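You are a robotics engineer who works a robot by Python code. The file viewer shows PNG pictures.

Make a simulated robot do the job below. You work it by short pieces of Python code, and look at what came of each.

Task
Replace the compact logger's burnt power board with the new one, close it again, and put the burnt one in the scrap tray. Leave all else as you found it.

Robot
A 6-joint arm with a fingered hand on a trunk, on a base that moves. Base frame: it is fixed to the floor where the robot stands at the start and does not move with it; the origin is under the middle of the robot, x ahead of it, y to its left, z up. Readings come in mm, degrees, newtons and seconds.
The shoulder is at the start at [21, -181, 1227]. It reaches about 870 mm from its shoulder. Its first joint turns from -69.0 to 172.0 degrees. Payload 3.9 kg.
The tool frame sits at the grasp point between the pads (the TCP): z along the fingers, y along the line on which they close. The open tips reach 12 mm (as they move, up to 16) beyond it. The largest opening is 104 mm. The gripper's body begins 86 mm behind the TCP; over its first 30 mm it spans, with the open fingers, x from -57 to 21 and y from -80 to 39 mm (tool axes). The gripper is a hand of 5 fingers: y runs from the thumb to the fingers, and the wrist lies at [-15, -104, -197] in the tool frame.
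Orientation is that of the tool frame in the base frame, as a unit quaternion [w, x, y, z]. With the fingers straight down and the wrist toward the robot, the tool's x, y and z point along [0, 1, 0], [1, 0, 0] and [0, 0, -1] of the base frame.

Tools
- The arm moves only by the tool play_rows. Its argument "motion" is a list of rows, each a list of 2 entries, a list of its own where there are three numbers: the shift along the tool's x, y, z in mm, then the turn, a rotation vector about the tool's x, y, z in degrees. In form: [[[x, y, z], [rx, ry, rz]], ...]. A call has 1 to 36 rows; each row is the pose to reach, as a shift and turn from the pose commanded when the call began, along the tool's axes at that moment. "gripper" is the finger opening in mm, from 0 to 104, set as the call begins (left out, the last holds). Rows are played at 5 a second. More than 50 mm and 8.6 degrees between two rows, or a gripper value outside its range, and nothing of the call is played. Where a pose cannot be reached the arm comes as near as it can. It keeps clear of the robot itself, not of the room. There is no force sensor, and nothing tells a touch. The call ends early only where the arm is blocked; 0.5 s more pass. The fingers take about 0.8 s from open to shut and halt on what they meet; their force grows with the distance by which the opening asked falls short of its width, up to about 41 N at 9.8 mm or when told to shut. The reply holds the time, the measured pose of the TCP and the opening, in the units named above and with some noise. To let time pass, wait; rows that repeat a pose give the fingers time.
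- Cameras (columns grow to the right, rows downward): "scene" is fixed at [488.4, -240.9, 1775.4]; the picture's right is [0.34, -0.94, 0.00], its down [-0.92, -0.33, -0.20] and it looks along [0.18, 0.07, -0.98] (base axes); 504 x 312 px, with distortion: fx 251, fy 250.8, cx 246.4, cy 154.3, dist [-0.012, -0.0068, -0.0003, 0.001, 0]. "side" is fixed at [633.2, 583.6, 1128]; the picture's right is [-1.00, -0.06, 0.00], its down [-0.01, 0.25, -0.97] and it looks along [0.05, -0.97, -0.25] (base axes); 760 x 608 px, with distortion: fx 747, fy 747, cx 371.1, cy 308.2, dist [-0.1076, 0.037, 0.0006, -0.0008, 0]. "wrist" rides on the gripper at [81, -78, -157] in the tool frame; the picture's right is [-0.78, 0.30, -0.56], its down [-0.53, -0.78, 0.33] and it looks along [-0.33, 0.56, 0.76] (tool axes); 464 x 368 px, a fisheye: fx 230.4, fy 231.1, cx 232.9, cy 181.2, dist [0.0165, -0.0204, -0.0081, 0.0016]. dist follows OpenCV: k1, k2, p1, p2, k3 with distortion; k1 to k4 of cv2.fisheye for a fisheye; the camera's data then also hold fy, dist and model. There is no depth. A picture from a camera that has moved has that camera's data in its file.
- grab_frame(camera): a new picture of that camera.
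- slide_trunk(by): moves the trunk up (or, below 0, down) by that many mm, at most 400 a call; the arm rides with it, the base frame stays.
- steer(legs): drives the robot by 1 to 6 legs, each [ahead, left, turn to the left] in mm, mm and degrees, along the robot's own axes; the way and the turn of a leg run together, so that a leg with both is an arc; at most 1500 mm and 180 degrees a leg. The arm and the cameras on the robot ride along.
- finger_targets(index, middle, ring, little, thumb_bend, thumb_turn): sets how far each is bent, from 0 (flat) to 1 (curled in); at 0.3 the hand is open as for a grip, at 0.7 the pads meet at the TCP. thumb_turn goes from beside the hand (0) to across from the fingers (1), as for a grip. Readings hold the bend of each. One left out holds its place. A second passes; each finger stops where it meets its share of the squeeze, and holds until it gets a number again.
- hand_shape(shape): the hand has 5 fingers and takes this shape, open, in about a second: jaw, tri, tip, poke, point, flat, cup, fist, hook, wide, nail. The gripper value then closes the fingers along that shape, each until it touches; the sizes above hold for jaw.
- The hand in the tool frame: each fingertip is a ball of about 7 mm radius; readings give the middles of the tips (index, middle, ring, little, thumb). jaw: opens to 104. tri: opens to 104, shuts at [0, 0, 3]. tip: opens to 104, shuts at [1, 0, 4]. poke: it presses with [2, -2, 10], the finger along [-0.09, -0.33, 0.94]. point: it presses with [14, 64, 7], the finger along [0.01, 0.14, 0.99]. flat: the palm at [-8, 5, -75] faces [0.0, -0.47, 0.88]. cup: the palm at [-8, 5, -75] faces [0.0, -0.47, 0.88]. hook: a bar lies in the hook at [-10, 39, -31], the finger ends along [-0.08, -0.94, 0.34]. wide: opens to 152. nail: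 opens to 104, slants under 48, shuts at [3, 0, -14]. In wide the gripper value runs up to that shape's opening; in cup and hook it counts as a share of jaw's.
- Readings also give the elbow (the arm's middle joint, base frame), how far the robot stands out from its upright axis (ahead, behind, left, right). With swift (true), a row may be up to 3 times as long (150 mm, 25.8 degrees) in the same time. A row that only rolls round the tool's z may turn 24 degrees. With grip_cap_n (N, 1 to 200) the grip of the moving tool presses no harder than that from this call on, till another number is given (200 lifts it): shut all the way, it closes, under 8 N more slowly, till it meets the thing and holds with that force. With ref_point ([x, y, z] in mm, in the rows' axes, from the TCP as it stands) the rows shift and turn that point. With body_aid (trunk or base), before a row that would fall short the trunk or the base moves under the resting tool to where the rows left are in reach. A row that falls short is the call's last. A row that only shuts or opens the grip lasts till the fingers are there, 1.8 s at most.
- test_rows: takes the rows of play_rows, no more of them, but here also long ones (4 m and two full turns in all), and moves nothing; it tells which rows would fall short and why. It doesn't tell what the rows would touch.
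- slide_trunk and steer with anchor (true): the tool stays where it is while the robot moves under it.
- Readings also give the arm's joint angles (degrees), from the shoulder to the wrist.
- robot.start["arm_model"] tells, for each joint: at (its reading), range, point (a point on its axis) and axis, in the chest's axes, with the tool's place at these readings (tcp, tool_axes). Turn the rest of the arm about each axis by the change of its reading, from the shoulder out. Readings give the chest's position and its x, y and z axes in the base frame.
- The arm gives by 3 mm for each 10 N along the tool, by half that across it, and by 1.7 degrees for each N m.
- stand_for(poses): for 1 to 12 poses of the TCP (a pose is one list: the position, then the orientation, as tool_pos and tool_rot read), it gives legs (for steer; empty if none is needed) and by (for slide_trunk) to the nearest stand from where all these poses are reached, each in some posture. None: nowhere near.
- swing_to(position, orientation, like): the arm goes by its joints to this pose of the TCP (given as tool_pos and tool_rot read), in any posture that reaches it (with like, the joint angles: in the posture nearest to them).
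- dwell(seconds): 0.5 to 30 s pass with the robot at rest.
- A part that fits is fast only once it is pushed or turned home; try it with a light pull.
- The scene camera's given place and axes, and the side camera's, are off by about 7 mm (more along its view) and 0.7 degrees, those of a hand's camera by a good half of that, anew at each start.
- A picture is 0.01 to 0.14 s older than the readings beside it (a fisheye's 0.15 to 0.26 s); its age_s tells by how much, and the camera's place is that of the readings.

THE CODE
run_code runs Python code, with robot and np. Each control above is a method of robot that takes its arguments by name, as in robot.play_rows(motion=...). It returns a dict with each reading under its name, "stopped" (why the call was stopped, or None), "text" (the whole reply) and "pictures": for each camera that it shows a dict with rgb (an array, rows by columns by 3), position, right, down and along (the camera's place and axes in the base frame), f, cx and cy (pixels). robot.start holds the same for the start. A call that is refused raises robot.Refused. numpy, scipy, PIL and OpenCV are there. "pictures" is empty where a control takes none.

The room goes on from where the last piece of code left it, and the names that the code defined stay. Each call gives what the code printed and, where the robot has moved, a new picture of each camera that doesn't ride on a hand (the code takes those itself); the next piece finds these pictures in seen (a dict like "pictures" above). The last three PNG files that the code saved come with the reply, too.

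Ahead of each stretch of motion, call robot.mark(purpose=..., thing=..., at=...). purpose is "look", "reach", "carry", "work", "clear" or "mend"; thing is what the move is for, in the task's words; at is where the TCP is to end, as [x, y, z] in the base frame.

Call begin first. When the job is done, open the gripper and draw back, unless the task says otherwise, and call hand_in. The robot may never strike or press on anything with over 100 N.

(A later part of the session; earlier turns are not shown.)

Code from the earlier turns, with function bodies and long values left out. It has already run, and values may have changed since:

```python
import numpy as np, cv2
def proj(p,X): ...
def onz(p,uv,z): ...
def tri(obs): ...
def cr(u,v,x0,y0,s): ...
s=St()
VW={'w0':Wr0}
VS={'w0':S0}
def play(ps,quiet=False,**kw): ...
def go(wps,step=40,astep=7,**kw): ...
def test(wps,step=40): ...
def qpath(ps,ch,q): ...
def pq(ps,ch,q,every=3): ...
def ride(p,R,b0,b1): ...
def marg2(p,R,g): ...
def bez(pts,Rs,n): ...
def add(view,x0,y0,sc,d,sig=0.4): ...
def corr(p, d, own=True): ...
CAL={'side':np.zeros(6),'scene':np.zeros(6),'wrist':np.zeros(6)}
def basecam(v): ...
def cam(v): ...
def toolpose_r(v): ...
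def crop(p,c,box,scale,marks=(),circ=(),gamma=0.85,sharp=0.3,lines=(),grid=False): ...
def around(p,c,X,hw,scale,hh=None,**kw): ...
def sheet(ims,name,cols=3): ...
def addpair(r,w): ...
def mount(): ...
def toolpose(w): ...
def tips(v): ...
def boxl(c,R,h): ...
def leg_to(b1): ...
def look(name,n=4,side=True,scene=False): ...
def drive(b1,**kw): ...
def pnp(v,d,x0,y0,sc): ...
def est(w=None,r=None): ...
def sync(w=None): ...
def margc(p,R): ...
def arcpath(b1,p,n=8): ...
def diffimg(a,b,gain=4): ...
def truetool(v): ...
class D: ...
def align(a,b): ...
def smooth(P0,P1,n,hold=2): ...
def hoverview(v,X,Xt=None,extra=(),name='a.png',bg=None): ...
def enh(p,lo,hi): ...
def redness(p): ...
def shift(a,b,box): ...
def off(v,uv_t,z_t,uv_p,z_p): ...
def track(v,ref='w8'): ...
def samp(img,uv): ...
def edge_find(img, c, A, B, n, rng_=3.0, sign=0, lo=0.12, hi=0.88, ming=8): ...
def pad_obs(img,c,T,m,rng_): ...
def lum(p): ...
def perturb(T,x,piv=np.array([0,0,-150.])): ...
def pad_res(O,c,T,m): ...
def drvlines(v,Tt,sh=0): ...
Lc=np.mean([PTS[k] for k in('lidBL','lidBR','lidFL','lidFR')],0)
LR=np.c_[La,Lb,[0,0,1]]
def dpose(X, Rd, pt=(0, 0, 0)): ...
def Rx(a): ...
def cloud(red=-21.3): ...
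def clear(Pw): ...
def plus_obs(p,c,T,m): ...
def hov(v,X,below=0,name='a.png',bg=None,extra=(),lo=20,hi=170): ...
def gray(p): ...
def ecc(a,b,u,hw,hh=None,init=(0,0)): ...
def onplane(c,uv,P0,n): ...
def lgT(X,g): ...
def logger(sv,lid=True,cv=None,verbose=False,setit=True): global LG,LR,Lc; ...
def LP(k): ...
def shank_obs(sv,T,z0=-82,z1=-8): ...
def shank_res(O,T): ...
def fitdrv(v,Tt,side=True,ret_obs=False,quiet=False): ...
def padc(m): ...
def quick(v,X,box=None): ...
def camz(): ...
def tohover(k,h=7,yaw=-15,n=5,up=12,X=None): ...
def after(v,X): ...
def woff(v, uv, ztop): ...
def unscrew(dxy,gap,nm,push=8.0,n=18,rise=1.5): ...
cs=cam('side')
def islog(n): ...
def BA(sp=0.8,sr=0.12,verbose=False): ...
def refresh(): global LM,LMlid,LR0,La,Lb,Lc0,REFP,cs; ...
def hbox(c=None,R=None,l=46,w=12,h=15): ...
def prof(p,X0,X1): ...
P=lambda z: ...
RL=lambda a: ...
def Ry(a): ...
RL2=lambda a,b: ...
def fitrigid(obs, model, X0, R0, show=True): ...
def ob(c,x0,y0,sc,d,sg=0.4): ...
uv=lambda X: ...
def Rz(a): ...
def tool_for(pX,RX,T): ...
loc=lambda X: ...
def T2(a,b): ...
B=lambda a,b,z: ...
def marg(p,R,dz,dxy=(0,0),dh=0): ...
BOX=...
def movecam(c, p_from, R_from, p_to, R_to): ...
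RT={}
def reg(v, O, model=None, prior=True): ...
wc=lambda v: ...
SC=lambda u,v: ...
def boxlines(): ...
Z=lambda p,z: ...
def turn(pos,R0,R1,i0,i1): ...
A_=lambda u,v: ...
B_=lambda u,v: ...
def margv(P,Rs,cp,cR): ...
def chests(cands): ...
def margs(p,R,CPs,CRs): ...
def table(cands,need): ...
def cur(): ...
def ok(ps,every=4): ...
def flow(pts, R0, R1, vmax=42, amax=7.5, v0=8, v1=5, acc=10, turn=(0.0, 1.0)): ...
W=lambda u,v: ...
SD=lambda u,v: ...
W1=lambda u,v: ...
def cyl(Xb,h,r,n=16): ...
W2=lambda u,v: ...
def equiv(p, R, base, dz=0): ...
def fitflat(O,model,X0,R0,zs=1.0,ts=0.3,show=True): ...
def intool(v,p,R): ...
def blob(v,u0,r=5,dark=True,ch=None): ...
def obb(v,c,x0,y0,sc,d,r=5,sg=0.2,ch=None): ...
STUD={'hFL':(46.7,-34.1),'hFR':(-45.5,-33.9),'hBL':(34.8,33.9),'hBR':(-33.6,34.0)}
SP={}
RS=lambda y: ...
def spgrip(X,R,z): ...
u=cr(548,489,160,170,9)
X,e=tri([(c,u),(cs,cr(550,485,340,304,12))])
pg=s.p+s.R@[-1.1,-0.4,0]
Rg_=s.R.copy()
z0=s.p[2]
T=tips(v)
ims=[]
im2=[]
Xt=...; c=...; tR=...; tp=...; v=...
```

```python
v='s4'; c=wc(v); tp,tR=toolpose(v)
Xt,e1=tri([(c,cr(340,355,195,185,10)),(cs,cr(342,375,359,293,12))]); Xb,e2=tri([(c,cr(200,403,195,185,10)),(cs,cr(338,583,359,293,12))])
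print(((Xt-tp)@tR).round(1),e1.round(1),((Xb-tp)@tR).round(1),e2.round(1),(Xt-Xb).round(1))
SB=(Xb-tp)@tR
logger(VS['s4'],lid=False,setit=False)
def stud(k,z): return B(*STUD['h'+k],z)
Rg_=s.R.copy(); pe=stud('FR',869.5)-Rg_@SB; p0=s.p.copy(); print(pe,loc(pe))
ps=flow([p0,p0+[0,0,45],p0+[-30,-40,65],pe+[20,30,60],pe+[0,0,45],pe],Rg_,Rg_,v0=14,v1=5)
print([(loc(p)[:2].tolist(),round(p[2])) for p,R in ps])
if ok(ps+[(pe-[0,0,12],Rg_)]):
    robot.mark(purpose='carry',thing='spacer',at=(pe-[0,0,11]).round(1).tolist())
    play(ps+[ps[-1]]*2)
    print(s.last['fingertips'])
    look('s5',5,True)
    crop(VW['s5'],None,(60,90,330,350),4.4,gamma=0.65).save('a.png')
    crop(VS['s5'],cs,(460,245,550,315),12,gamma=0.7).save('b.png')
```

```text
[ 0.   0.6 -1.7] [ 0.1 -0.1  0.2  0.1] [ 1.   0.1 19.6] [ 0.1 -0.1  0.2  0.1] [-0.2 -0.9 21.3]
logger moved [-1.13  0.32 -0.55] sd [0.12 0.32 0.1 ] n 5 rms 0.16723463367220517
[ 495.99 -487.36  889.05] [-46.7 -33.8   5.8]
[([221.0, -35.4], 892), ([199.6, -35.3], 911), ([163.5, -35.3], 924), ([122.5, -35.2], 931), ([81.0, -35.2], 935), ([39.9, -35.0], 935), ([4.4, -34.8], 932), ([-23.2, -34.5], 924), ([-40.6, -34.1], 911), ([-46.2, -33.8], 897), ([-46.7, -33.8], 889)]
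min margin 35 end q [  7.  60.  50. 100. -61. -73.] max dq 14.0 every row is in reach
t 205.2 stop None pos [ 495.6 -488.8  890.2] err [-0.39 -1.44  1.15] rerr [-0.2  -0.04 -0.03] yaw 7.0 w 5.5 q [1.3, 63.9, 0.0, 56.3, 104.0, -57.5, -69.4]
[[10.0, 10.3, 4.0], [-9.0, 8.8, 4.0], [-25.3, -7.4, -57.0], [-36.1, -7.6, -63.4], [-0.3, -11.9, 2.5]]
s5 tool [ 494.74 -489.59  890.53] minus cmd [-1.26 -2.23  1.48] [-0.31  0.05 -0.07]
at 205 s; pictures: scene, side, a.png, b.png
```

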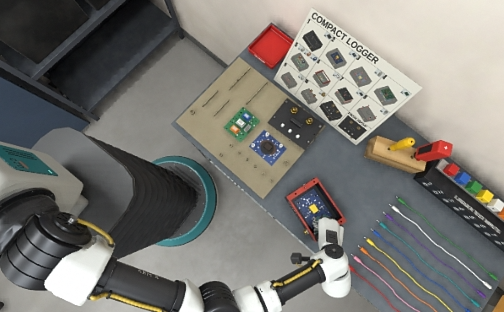

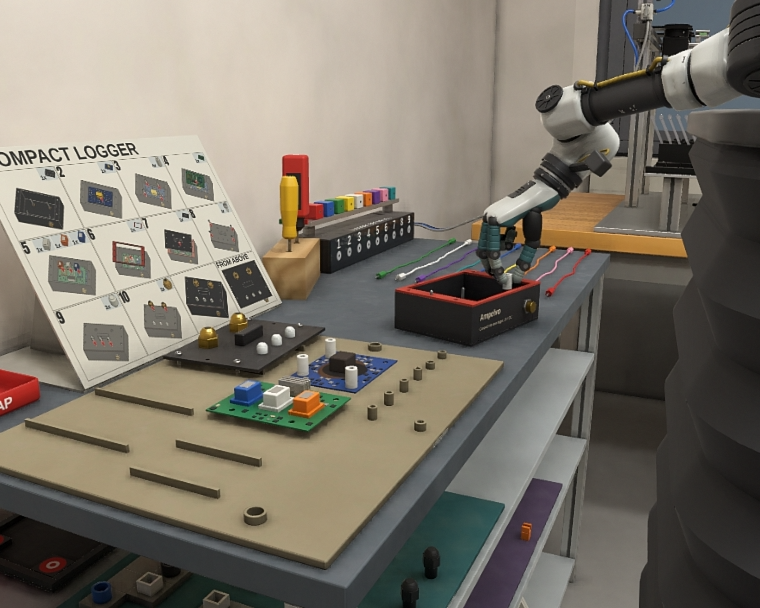

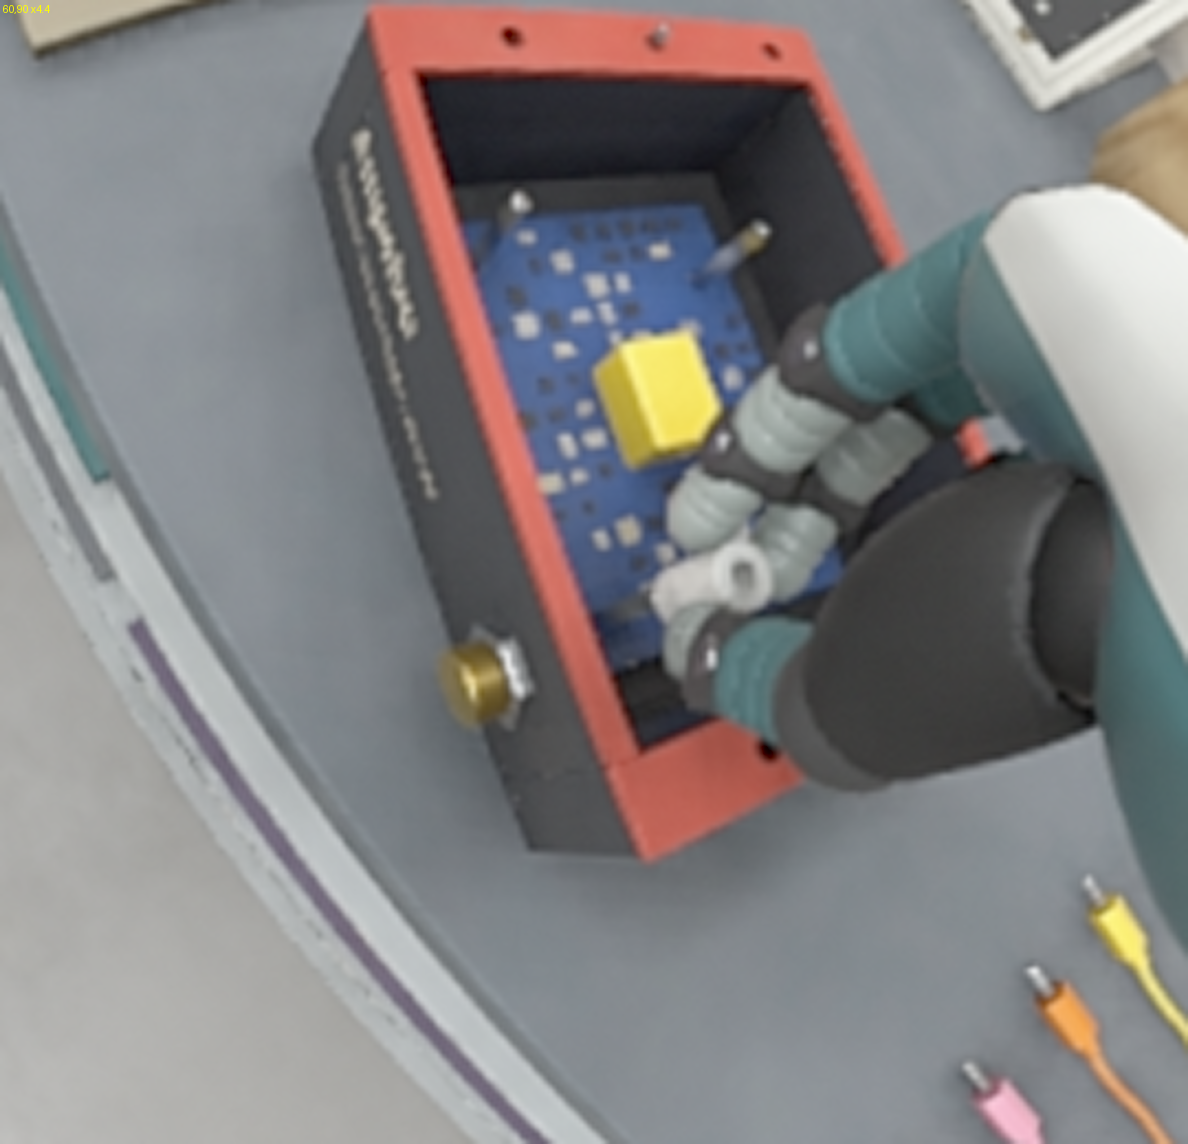

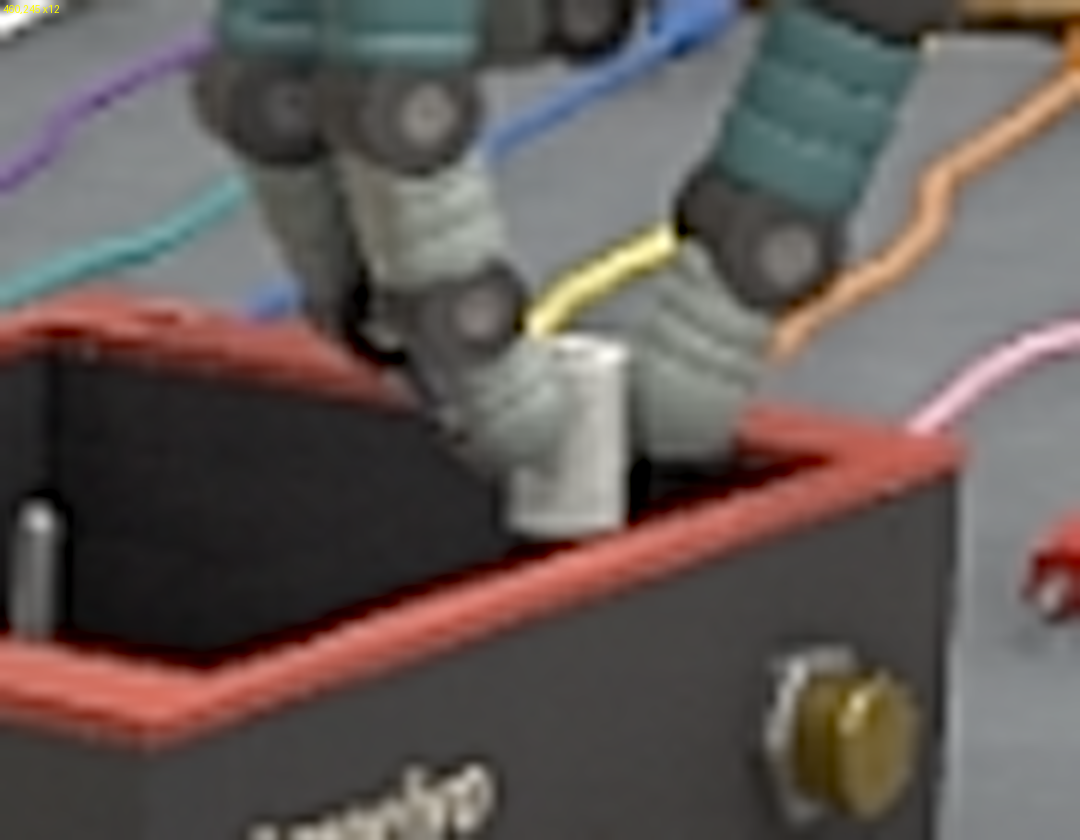

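```python
for k in ('FL','FR','BL','BR'): BOX['s'+k]=[*STUD['h'+k],864.5-Lc[2]]
v='s5'; cw=wc(v)
c=reg(v,ob(cw,60,90,4.4,{'oFL':(368,6),'oBL':(806,30),'oFR':(647,862),'iFL':(415,71),'iBL':(808,87),'iFR':(640,750),'pL':(663,31),'sFL':(520,201),'sBL':(762,230),'hFR':(768,750)},0.5)+obb(v,cw,60,90,4.4,{'hFL':(512,36),'hBL':(770,50)},4,0.3,0))
tp,tR=RT[v]; Xb=tp+tR@SB; print('bottom by hand model',loc(Xb),Xb[2].round(1),'stud',STUD['hFR'])
X2,e=tri([(c,proj(wc(v),toolpose(v)[0]+toolpose(v)[1]@SB)[0]),(cs,cr(568,527,460,245,12))]); print('wrist+side',loc(X2),X2[2].round(1),e.round(2))
ims=[crop(VW[v],c,(185,200,245,250),11,gamma=0.6,lines=cyl(Xb,21.5,6.7)+[[stud('FR',833),stud('FR',865.5)]]),crop(VW[v],c,(185,200,245,250),11,gamma=0.6)]
sheet(ims,'a.png',2)
crop(VS[v],cs,(490,265,530,305),20,gamma=0.7,lines=cyl(Xb,21.5,6.7)+[[stud('FR',850),stud('FR',885.5)]]).save('b.png')
```

```text
s5 box seen off by [-2.04  0.16 -0.12] [-0.04 -0.   -0.1 ] res {'oFL': [0.1, -0.5], 'oBL': [-0.5, 0.1], 'oFR': [-0.1, 0.2], 'iFL': [0.6, 0.2], 'iBL': [0.5, -1.1], 'iFR': [0.3, 0.1], 'pL': [-0.1, 0.3], 'sFL': [-0.7, -0.0], 'sBL': [-0.1, -0.5], 'hFR': [-0.2, -0.3], 'hFL': [-0.0, 0.1], 'hBL': [0.1, 0.1]}
 tool in box [-48.2 -31.6   7.4] z 890.6 true-cmd [ 0.81 -2.5   1.59] [-0.26  0.05  0.03]
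bottom by hand model [-47.1 -31.7 -12.1] 871.1 stud (-45.5, -33.9)
wrist+side [-47.3 -32.7 -11.6] 871.7 [-0.5   0.41 -0.87 -0.61]
at 205 s; pictures: a.png, b.png
```

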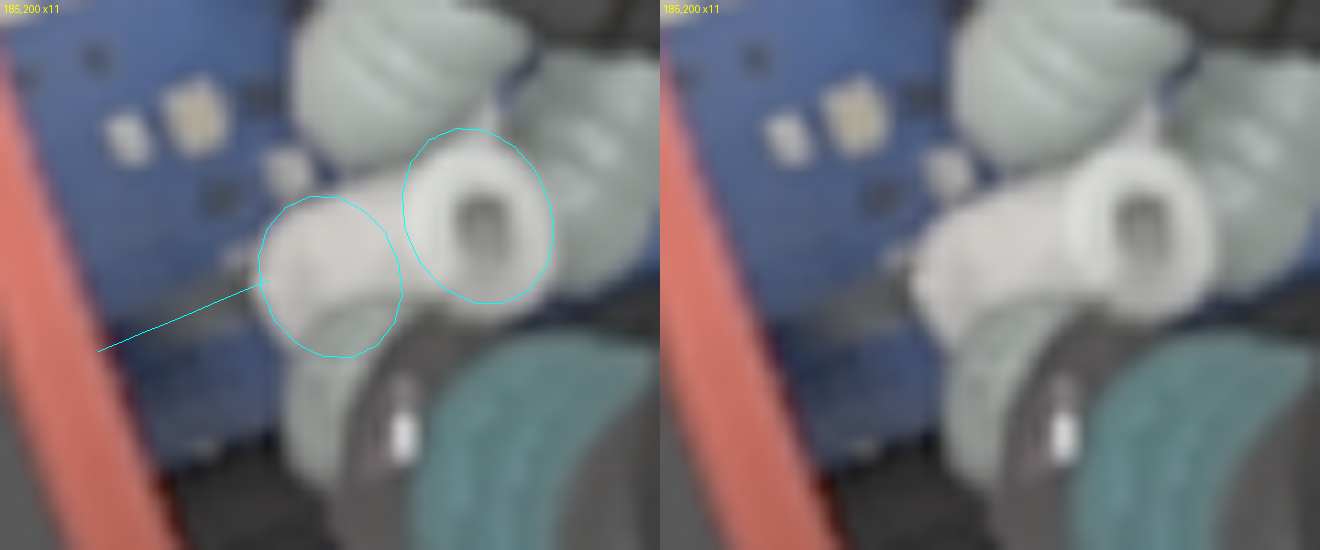

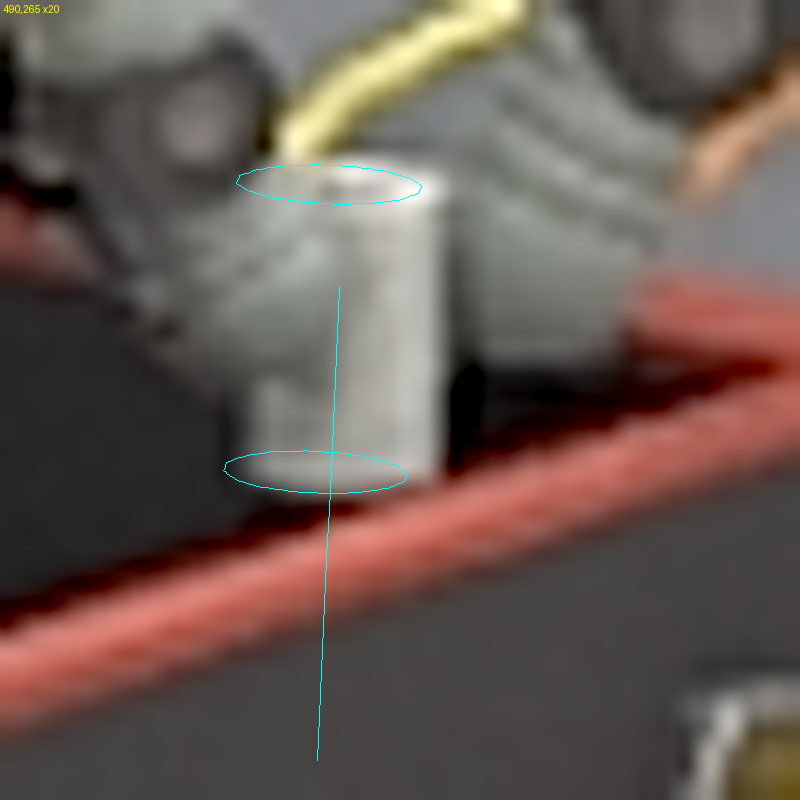

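```python
pg=s.p+LR@[2.3,-0.6,0]+[0,0,-2.5]
play([(pg,Rg_)]*3)
look('s6',5,True)
def track(v0,v1,feats,c1,hw=7):
    # carry box features from registered view v0 to v1 by local image alignment
    a,b=gray(VW[v0]),gray(VW[v1]); O=[]
    for k,u,sg in feats:
        if not(20<u[0]<440 and 20<u[1]<345): continue
        X=Lc+LR@np.array(BOX[k]); d,cc=ecc(a,b,u,hw,hw,proj(c1,X)[0]-proj(wc(v0),X)[0])
        if cc>0.93: O.append((c1,k,u+d,sg))
    return O
F5=[(o[1],o[2],o[3]) for o in ob(cw,60,90,4.4,{'oFL':(368,6),'oBL':(806,30),'oFR':(647,862),'iFL':(415,71),'iBL':(808,87),'iFR':(640,750),'pL':(663,31),'sFL':(520,201),'sBL':(762,230)},0.5)+obb('s5',cw,60,90,4.4,{'hFL':(512,36),'hBL':(770,50)},4,0.3,0)]
v='s6'; c=reg(v,track('s5',v,F5,wc(v)))
tp,tR=RT[v]; Xb=tp+tR@SB; print('bottom by hand model',loc(Xb),Xb[2].round(1),'stud',STUD['hFR'])
ims=[crop(VW[v],c,(185,200,245,250),11,gamma=0.6,lines=cyl(Xb,21.5,6.7)+[[stud('FR',833),stud('FR',865.5)]]),crop(VW[v],c,(185,200,245,250),11,gamma=0.6)]
sheet(ims,'a.png',2)
crop(VS[v],cs,(490,265,530,305),20,gamma=0.7,lines=[[stud('FR',850),stud('FR',895.5)]]+cyl(stud('FR',Xb[2]),21.5,6.7)).save('b.png')
```

```text
t 205.8 stop None pos [ 496.8 -486.   889.1] err [-0.13 -0.82  2.55] rerr [-0.2  -0.04 -0.03] yaw 7.0 w 5.5 q [0.6, 63.8, 0.0, 57.2, 104.1, -56.8, -68.9]
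s6 tool [ 496.39 -485.44  888.62] minus cmd [-0.55 -0.27  2.07] [-0.3  -0.06 -0.03]
s6 box seen off by [-1.57  0.98 -1.22] [-0.03 -0.16 -0.06] res {'oFL': [-0.0, -0.2], 'oBL': [-0.3, 0.5], 'oFR': [0.0, 0.2], 'iFL': [0.4, -0.1], 'iBL': [0.5, -1.2], 'iFR': [0.2, -0.2], 'sFL': [-0.7, -0.0], 'sBL': [-0.5, 0.1], 'hFL': [-0.0, 0.2], 'hBL': [0.1, 0.0]}
 tool in box [-44.8 -32.8   6.8] z 890.0 true-cmd [ 1.06 -1.31  3.43] [-0.28  0.1   0.03]
bottom by hand model [-43.7 -32.8 -12.8] 870.4 stud (-45.5, -33.9)
at 206 s; pictures: scene, side, a.png, b.png
```

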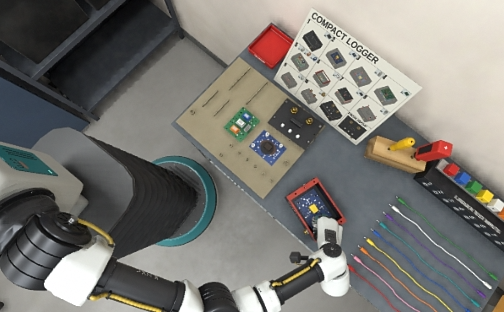

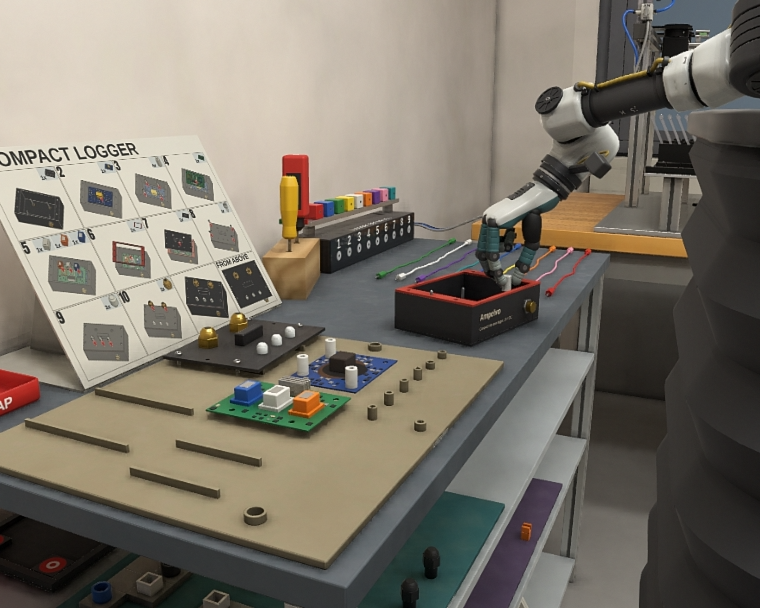

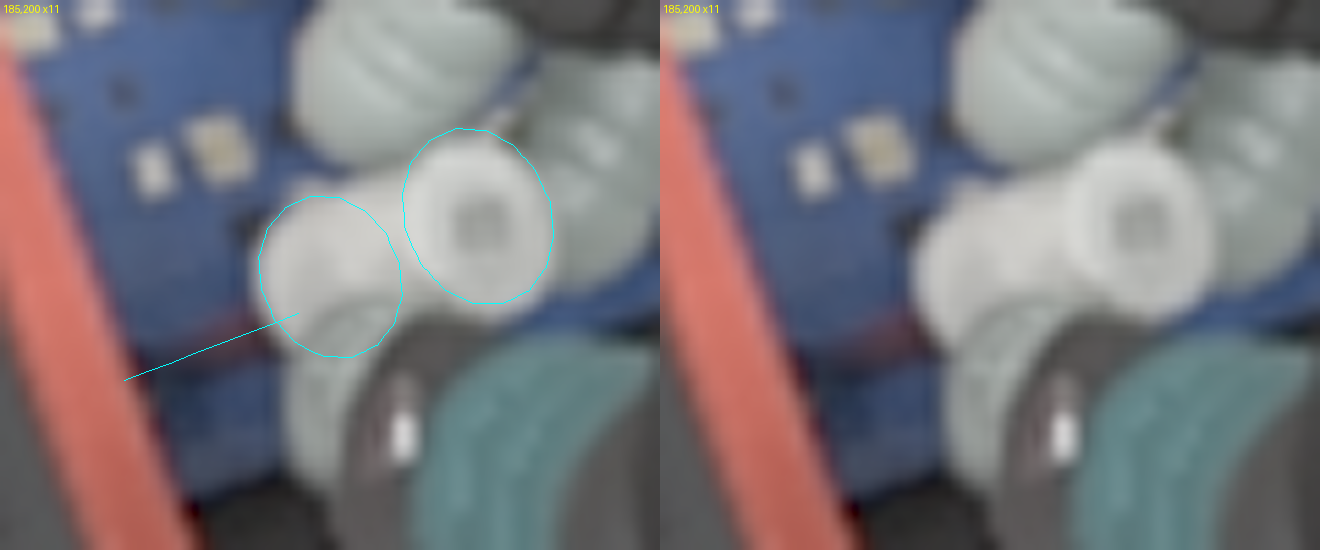

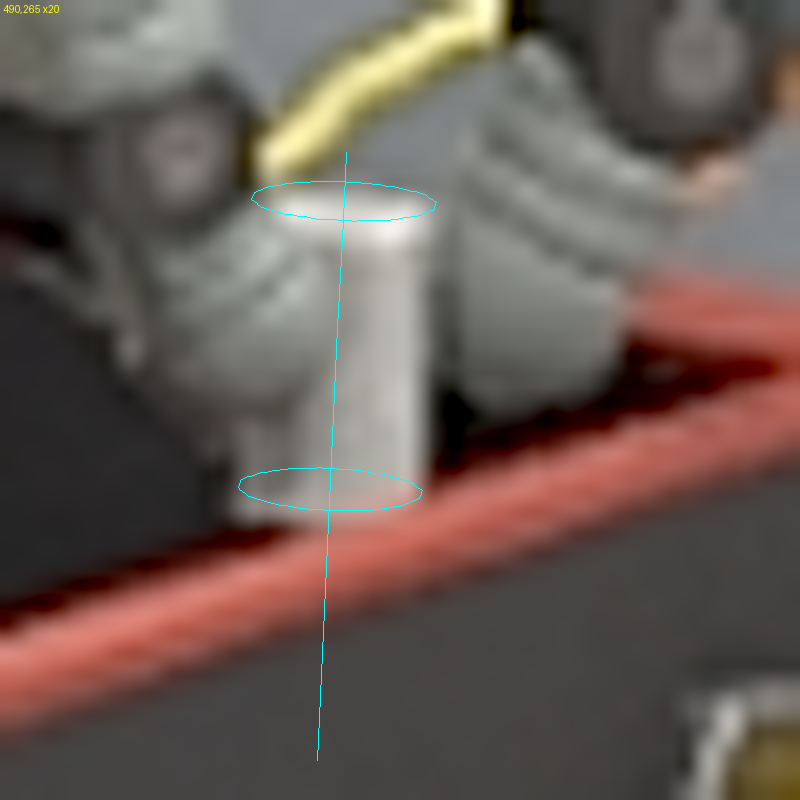

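```python
pg=s.p+LR@[-0.9,0.3,0]
play([(pg-[0,0,d],Rg_) for d in (1.5,4,7,10,10,10)])
print(s.last['fingertips'])
look('s7',4,True)
v='s7'; c=reg(v,track('s5',v,F5,wc(v)))
tp,tR=RT[v]; Xb=tp+tR@SB; print('bottom by hand model',loc(Xb),Xb[2].round(1),'stud',STUD['hFR'])
ims=[crop(VW[v],c,(185,200,255,270),9,gamma=0.6,lines=cyl(Xb,21.5,6.7)+[[stud('FR',833),stud('FR',865.5)]]),crop(VW[v],c,(185,200,255,270),9,gamma=0.6)]
sheet(ims,'a.png',2)
crop(VS[v],cs,(485,260,545,305),16,gamma=0.7,lines=[[stud('FR',850),stud('FR',895.5)]]+cyl(stud('FR',Xb[2]),21.5,6.7)).save('b.png')
```

```text
t 207.2 stop None pos [ 496.1 -486.4  878.4] err [-0.52 -0.33  1.85] rerr [-0.2  -0.04 -0.03] yaw 7.0 w 5.5 q [3.2, 61.8, 0.0, 54.4, 101.9, -57.9, -70.5]
[[10.0, 10.3, 4.0], [-9.0, 8.8, 4.0], [-25.3, -7.4, -57.0], [-36.1, -7.6, -63.4], [-0.3, -11.9, 2.5]]
s7 tool [ 496.95 -486.12  878.32] minus cmd [ 0.33 -0.05  1.76] [-0.18 -0.03  0.09]
s7 box seen off by [-1.56  0.13 -0.36] [-0.1  -0.22  0.02] res {'oFL': [0.1, -0.6], 'oBL': [-0.6, 0.6], 'oFR': [0.0, 0.3], 'iFL': [0.4, -0.0], 'iBL': [0.7, -1.1], 'iFR': [0.1, -0.3], 'pL': [-0.0, 0.3], 'sFL': [-0.6, -0.1], 'sBL': [-0.6, 0.0], 'hFL': [-0.0, 0.2], 'hBL': [0.1, -0.0]}
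 tool in box [-44.3 -32.5  -4.4] z 878.9 true-cmd [ 1.87 -0.15  2.3 ] [-0.08  0.19  0.06]
bottom by hand model [-43.1 -32.7 -23.9] 859.3 stud (-45.5, -33.9)
at 207 s; pictures: scene, side, a.png, b.png
```

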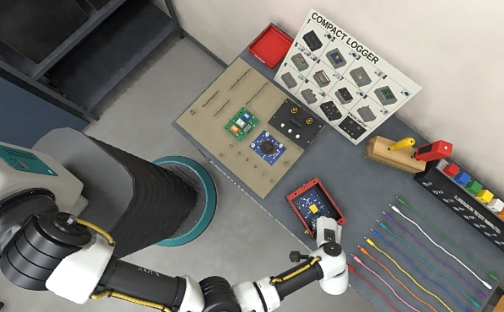

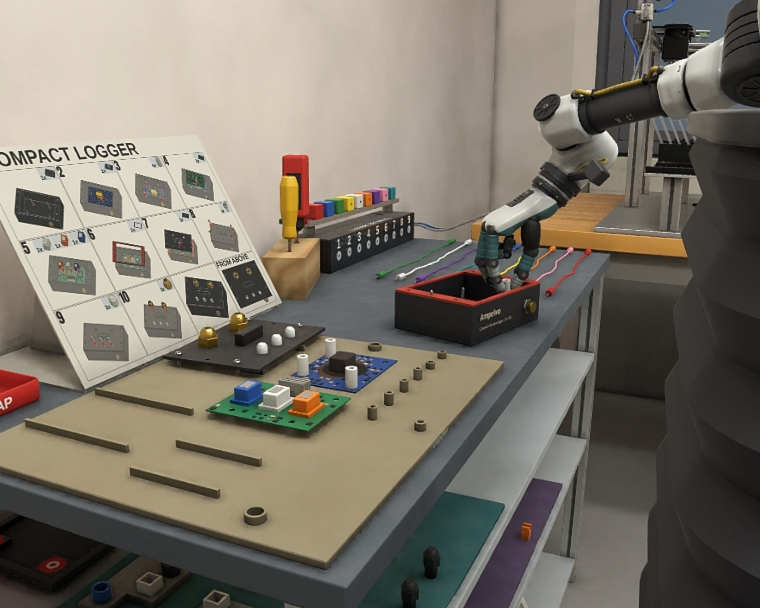

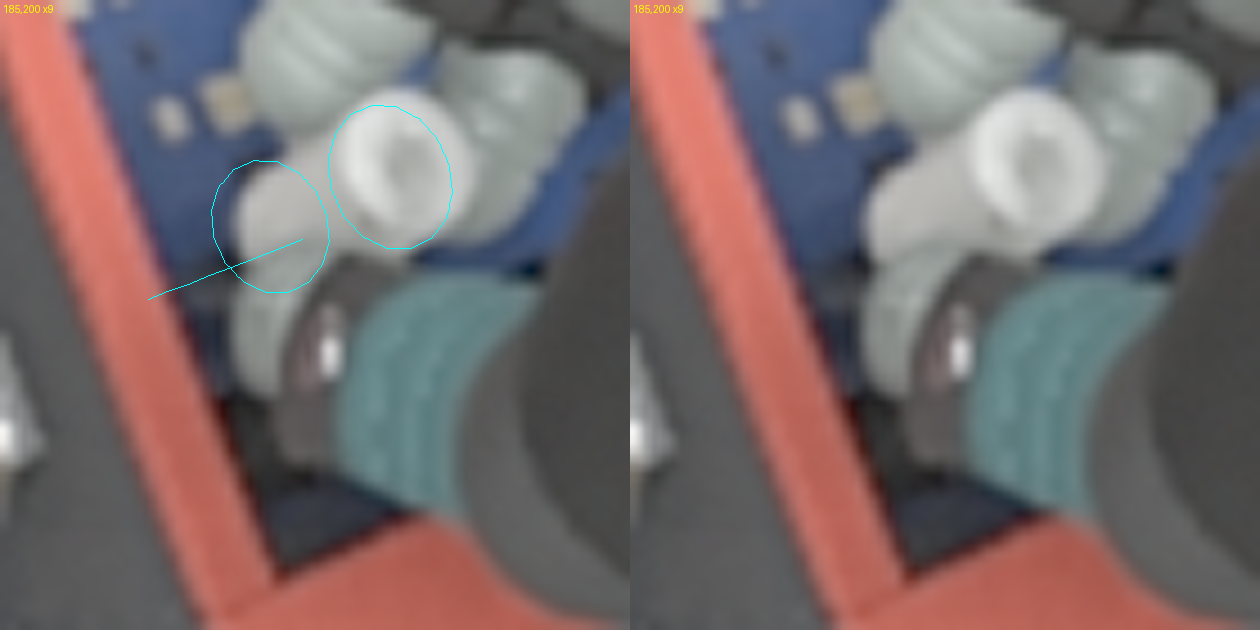

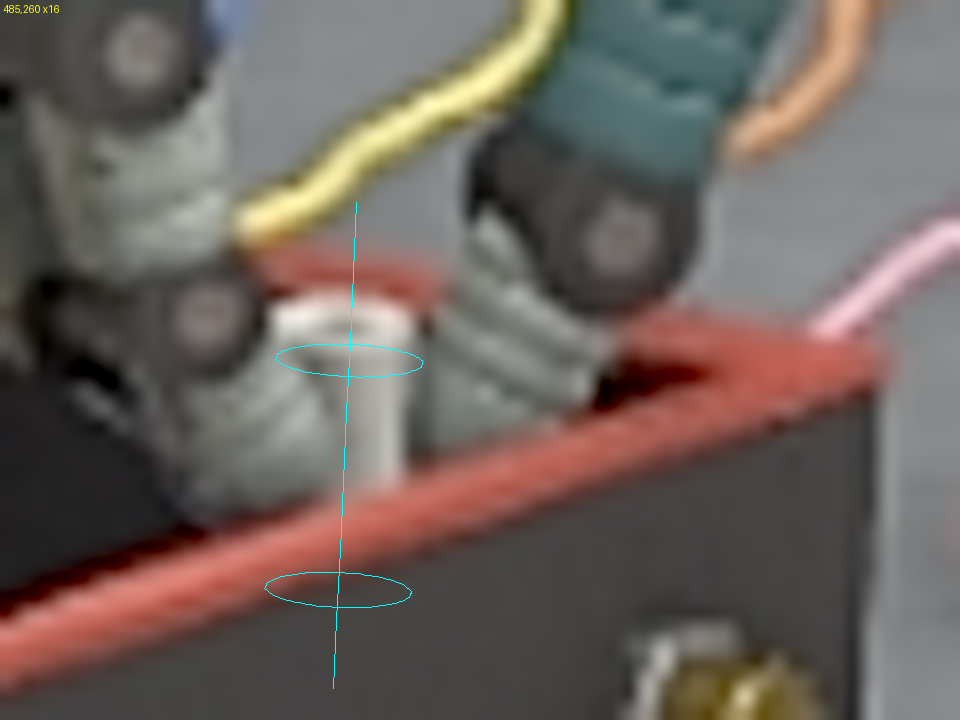

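```python
Xt,e=tri([(c,cr(406,162,185,200,9)),(cs,cr(345,320,485,260,16))]); print('top',loc(Xt),Xt[2].round(1),e.round(2))
for z in (862,863,864,865): print(z,loc(onz(c,cr(292,228,185,200,9),z)[0]))
crop(VW['s7'],c,(200,203,245,240),26,gamma=1.3,sharp=0.8,marks=[stud('FR',863),stud('FR',885)]).save('a.png')
for p,R,r in s.log[-3:]: print(p.round(1),r['tool_pos'],r['joint angles'],r['chest position'])
```

```text
top [-42.6 -34.4   2.4] 885.6 [-0.19  0.15 -0.35 -0.29]
862 [-44.  -32.2 -21.2]
863 [-44.1 -32.9 -20.2]
864 [-44.1 -33.6 -19.2]
865 [-44.1 -34.2 -18.2]
[ 496.  -487.4  889.1] [495.6, -488.8, 890.2] [1.3, 63.9, 0.0, 56.3, 104.0, -57.5, -69.4] [315.1, 222.0, 1347.1]
[ 496.9 -485.2  886.6] [496.8, -486.0, 889.1] [0.6, 63.8, 0.0, 57.2, 104.1, -56.8, -68.9] [315.0, 222.0, 1347.1]
[ 496.6 -486.1  876.6] [496.1, -486.4, 878.4] [3.2, 61.8, 0.0, 54.4, 101.9, -57.9, -70.5] [315.2, 221.9, 1347.1]
at 207 s; pictures: a.png
```

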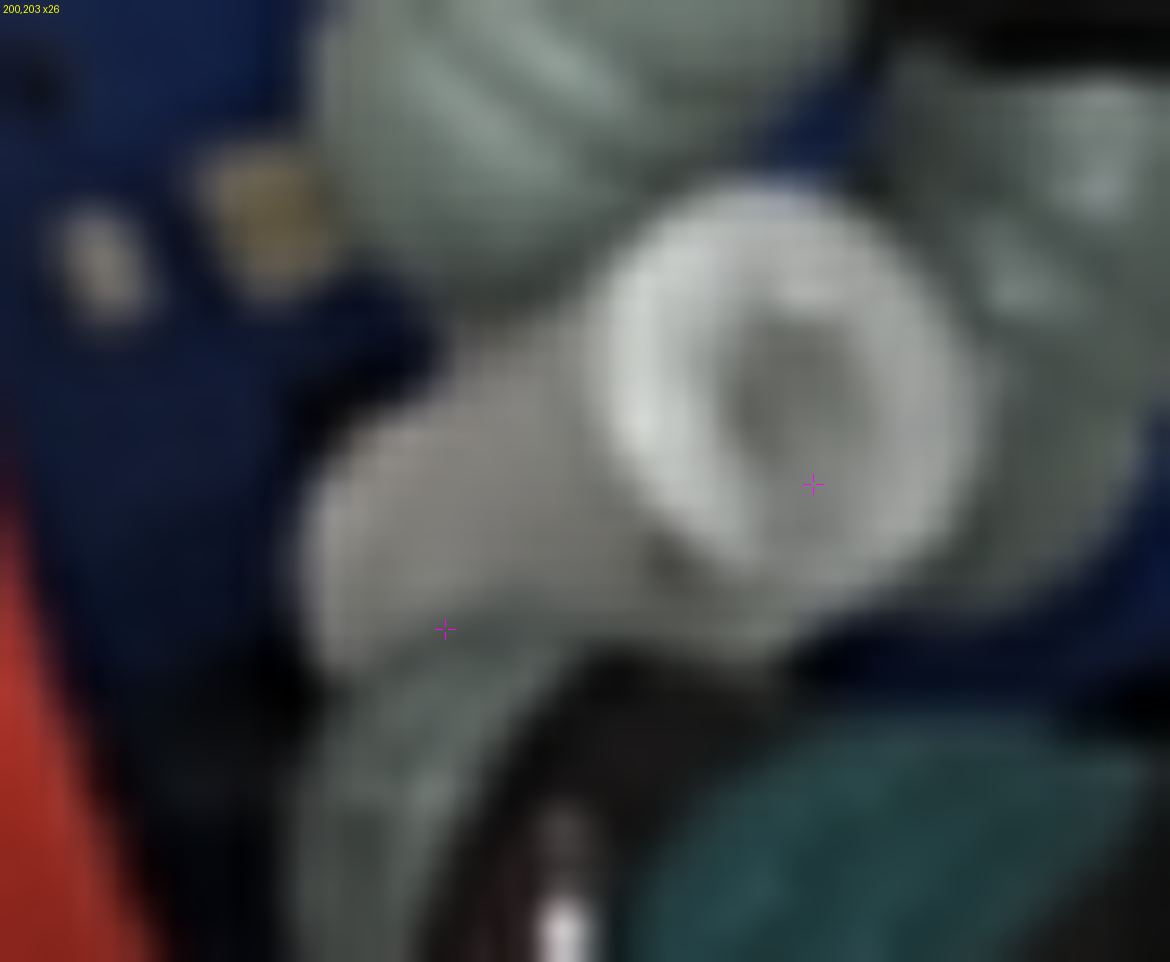

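```python
pg=s.p+LR@[-3.1,-0.3,0]
robot.mark(purpose='mend',thing='spacer',at=(pg-[0,0,3]).round(1).tolist())
play([(pg-[0,0,d],Rg_) for d in (0,0,1.5,3,3,3)])
print(s.last['fingertips'])
look('s8',4,True)
v='s8'; c=reg(v,track('s5',v,F5,wc(v)))
tp,tR=RT[v]; Xb=tp+tR@SB; print('bottom by hand model',loc(Xb),Xb[2].round(1),'stud',STUD['hFR'])
crop(VW[v],c,(190,200,250,255),18,gamma=1.0,sharp=0.6,marks=[stud('FR',z) for z in (855,860,865,880,885)]).save('a.png')
crop(VS[v],cs,(485,260,545,305),16,gamma=0.7,lines=[[stud('FR',850),stud('FR',895.5)]]+cyl(stud('FR',860),21.5,6.7)).save('b.png')
```

```text
t 208.5 stop None pos [ 494.7 -490.   874.7] err [ 0.23 -1.67  1.15] rerr [-0.2  -0.04 -0.03] yaw 7.0 w 5.1 q [5.0, 61.1, 0.0, 52.1, 101.2, -59.0, -72.1]
[[8.6, 9.0, 4.1], [-9.4, 7.6, 3.9], [-25.3, -7.4, -57.0], [-36.1, -7.6, -63.4], [-0.3, -11.9, 2.5]]
s8 tool [ 494.46 -489.29  875.97] minus cmd [-0.01 -0.96  2.42] [-0.24 -0.03  0.02]
s8 box seen off by [-1.98 -0.26  0.11] [-0.01 -0.19 -0.04] res {'oFL': [0.1, -1.5], 'oBL': [-0.8, 0.8], 'oFR': [0.1, 0.3], 'iFL': [0.5, 0.0], 'iBL': [0.5, -1.1], 'iFR': [0.0, -0.4], 'pL': [-0.1, 0.1], 'sFL': [-0.8, 0.0], 'hFL': [-0.1, 0.3], 'hBL': [0.0, -0.1]}
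 tool in box [-47.8 -32.4  -7.2] z 876.0 true-cmd [ 1.95 -0.74  2.49] [-0.23  0.16  0.06]
bottom by hand model [-46.7 -32.5 -26.7] 856.5 stud (-45.5, -33.9)
at 209 s; pictures: scene, side, a.png, b.png
```

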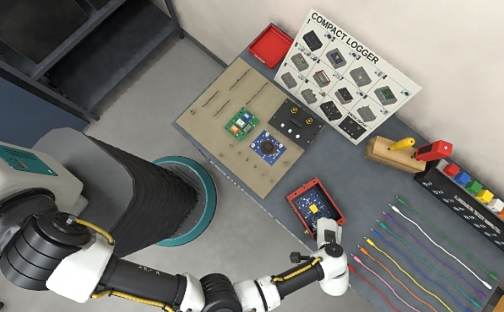

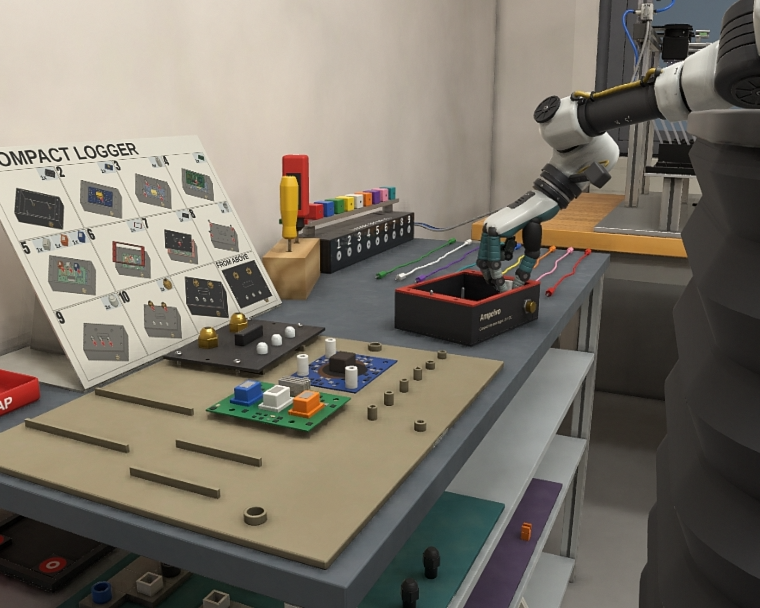

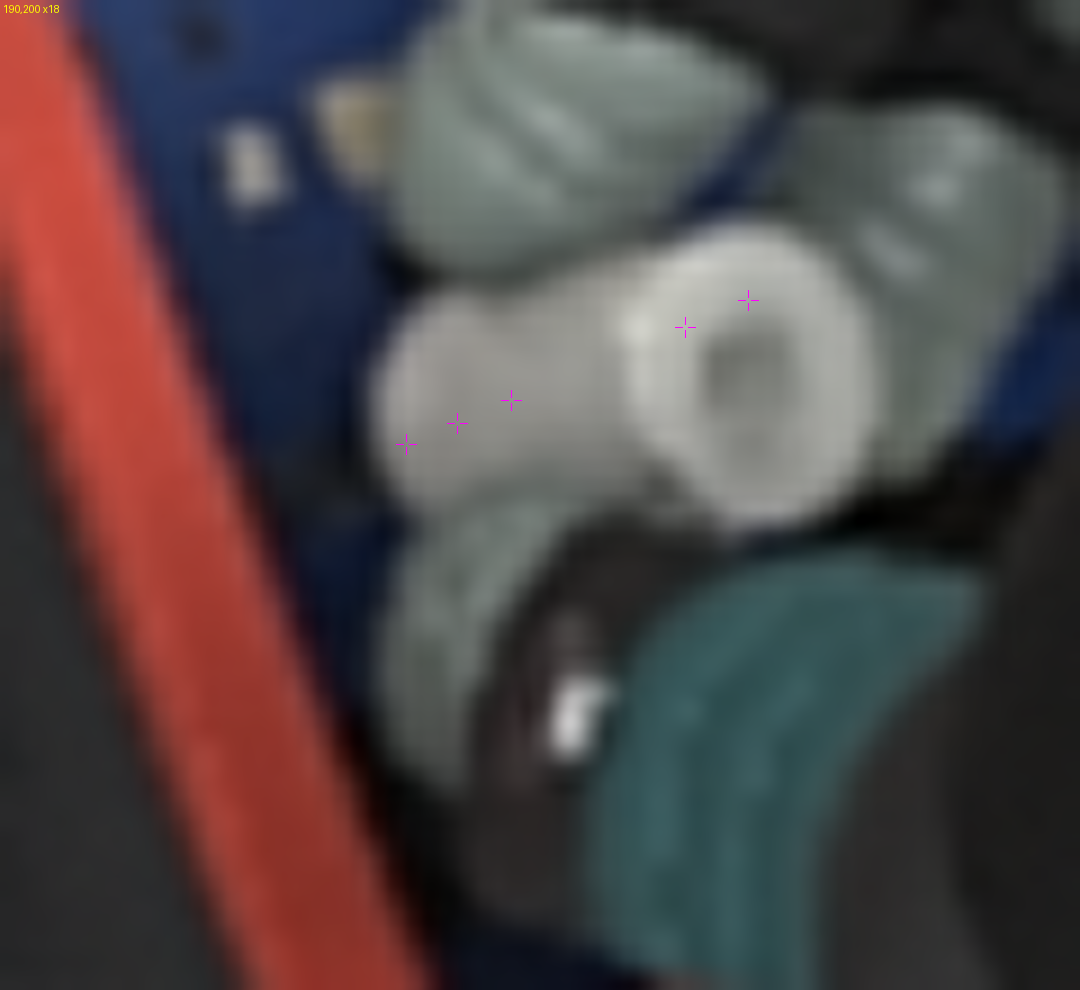

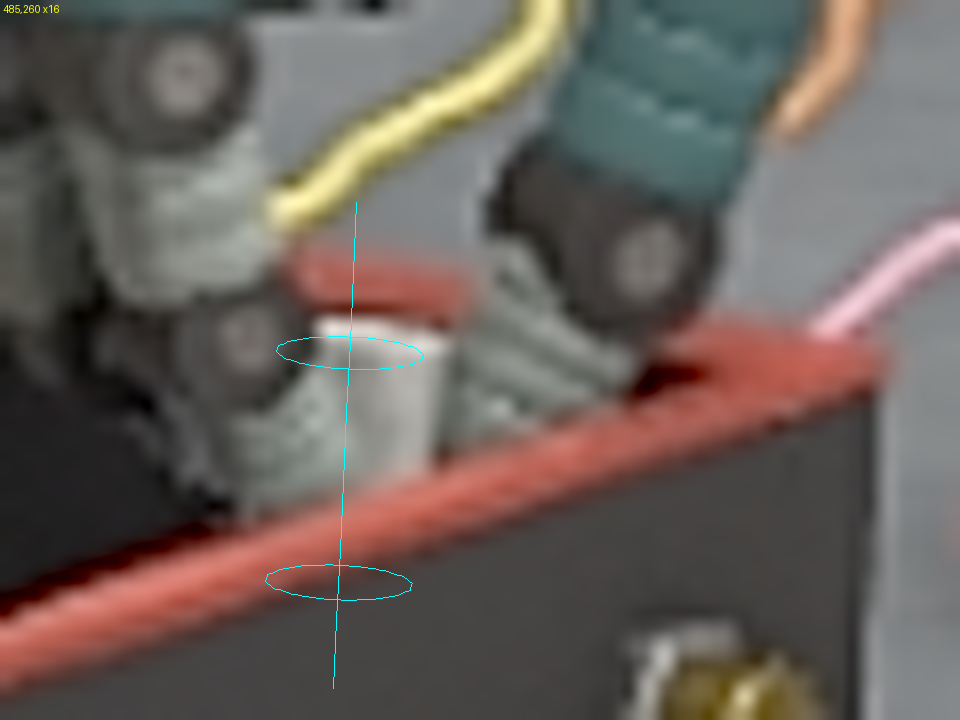

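```python
pg=s.p+LR@[1.4,-0.2,0]
play([(pg,Rg_)]*3)
look('s9',4,True)
v='s9'; c=reg(v,track('s5',v,F5,wc(v)))
crop(VW[v],c,(190,200,250,255),18,gamma=1.0,sharp=0.6,marks=[stud('FR',z) for z in (855,860,865,880,885)]).save('a.png')
crop(VS[v],cs,(485,260,545,305),16,gamma=0.7,lines=[[stud('FR',850),stud('FR',895.5)]]+cyl(stud('FR',860),21.5,6.7)).save('b.png')
```

```text
t 209.2 stop None pos [ 495.3 -487.8  874.7] err [ 0.12 -0.69  1.15] rerr [-0.2  -0.04 -0.03] yaw 7.0 w 5.1 q [4.5, 61.2, 0.0, 52.6, 101.5, -58.7, -71.8]
s9 tool [ 495.45 -488.79  874.57] minus cmd [ 0.27 -1.68  1.02] [-0.17 -0.03  0.02]
s9 box seen off by [-1.22 -0.67 -0.43] [-0.03 -0.23 -0.01] res {'oFL': [0.0, -1.4], 'oBL': [-0.5, 0.9], 'oFR': [0.1, 0.3], 'iFL': [0.4, 0.1], 'iBL': [0.7, -1.1], 'iFR': [0.1, -0.5], 'pL': [-0.2, 0.0], 'sFL': [-0.5, -0.2], 'sBL': [-0.6, 0.2], 'hFL': [-0.1, 0.3], 'hBL': [0.2, -0.0]}
 tool in box [-47.  -32.8  -8. ] z 875.2 true-cmd [ 1.46 -1.02  1.67] [-0.13  0.21  0.03]
at 209 s; pictures: scene, side, a.png, b.png
```

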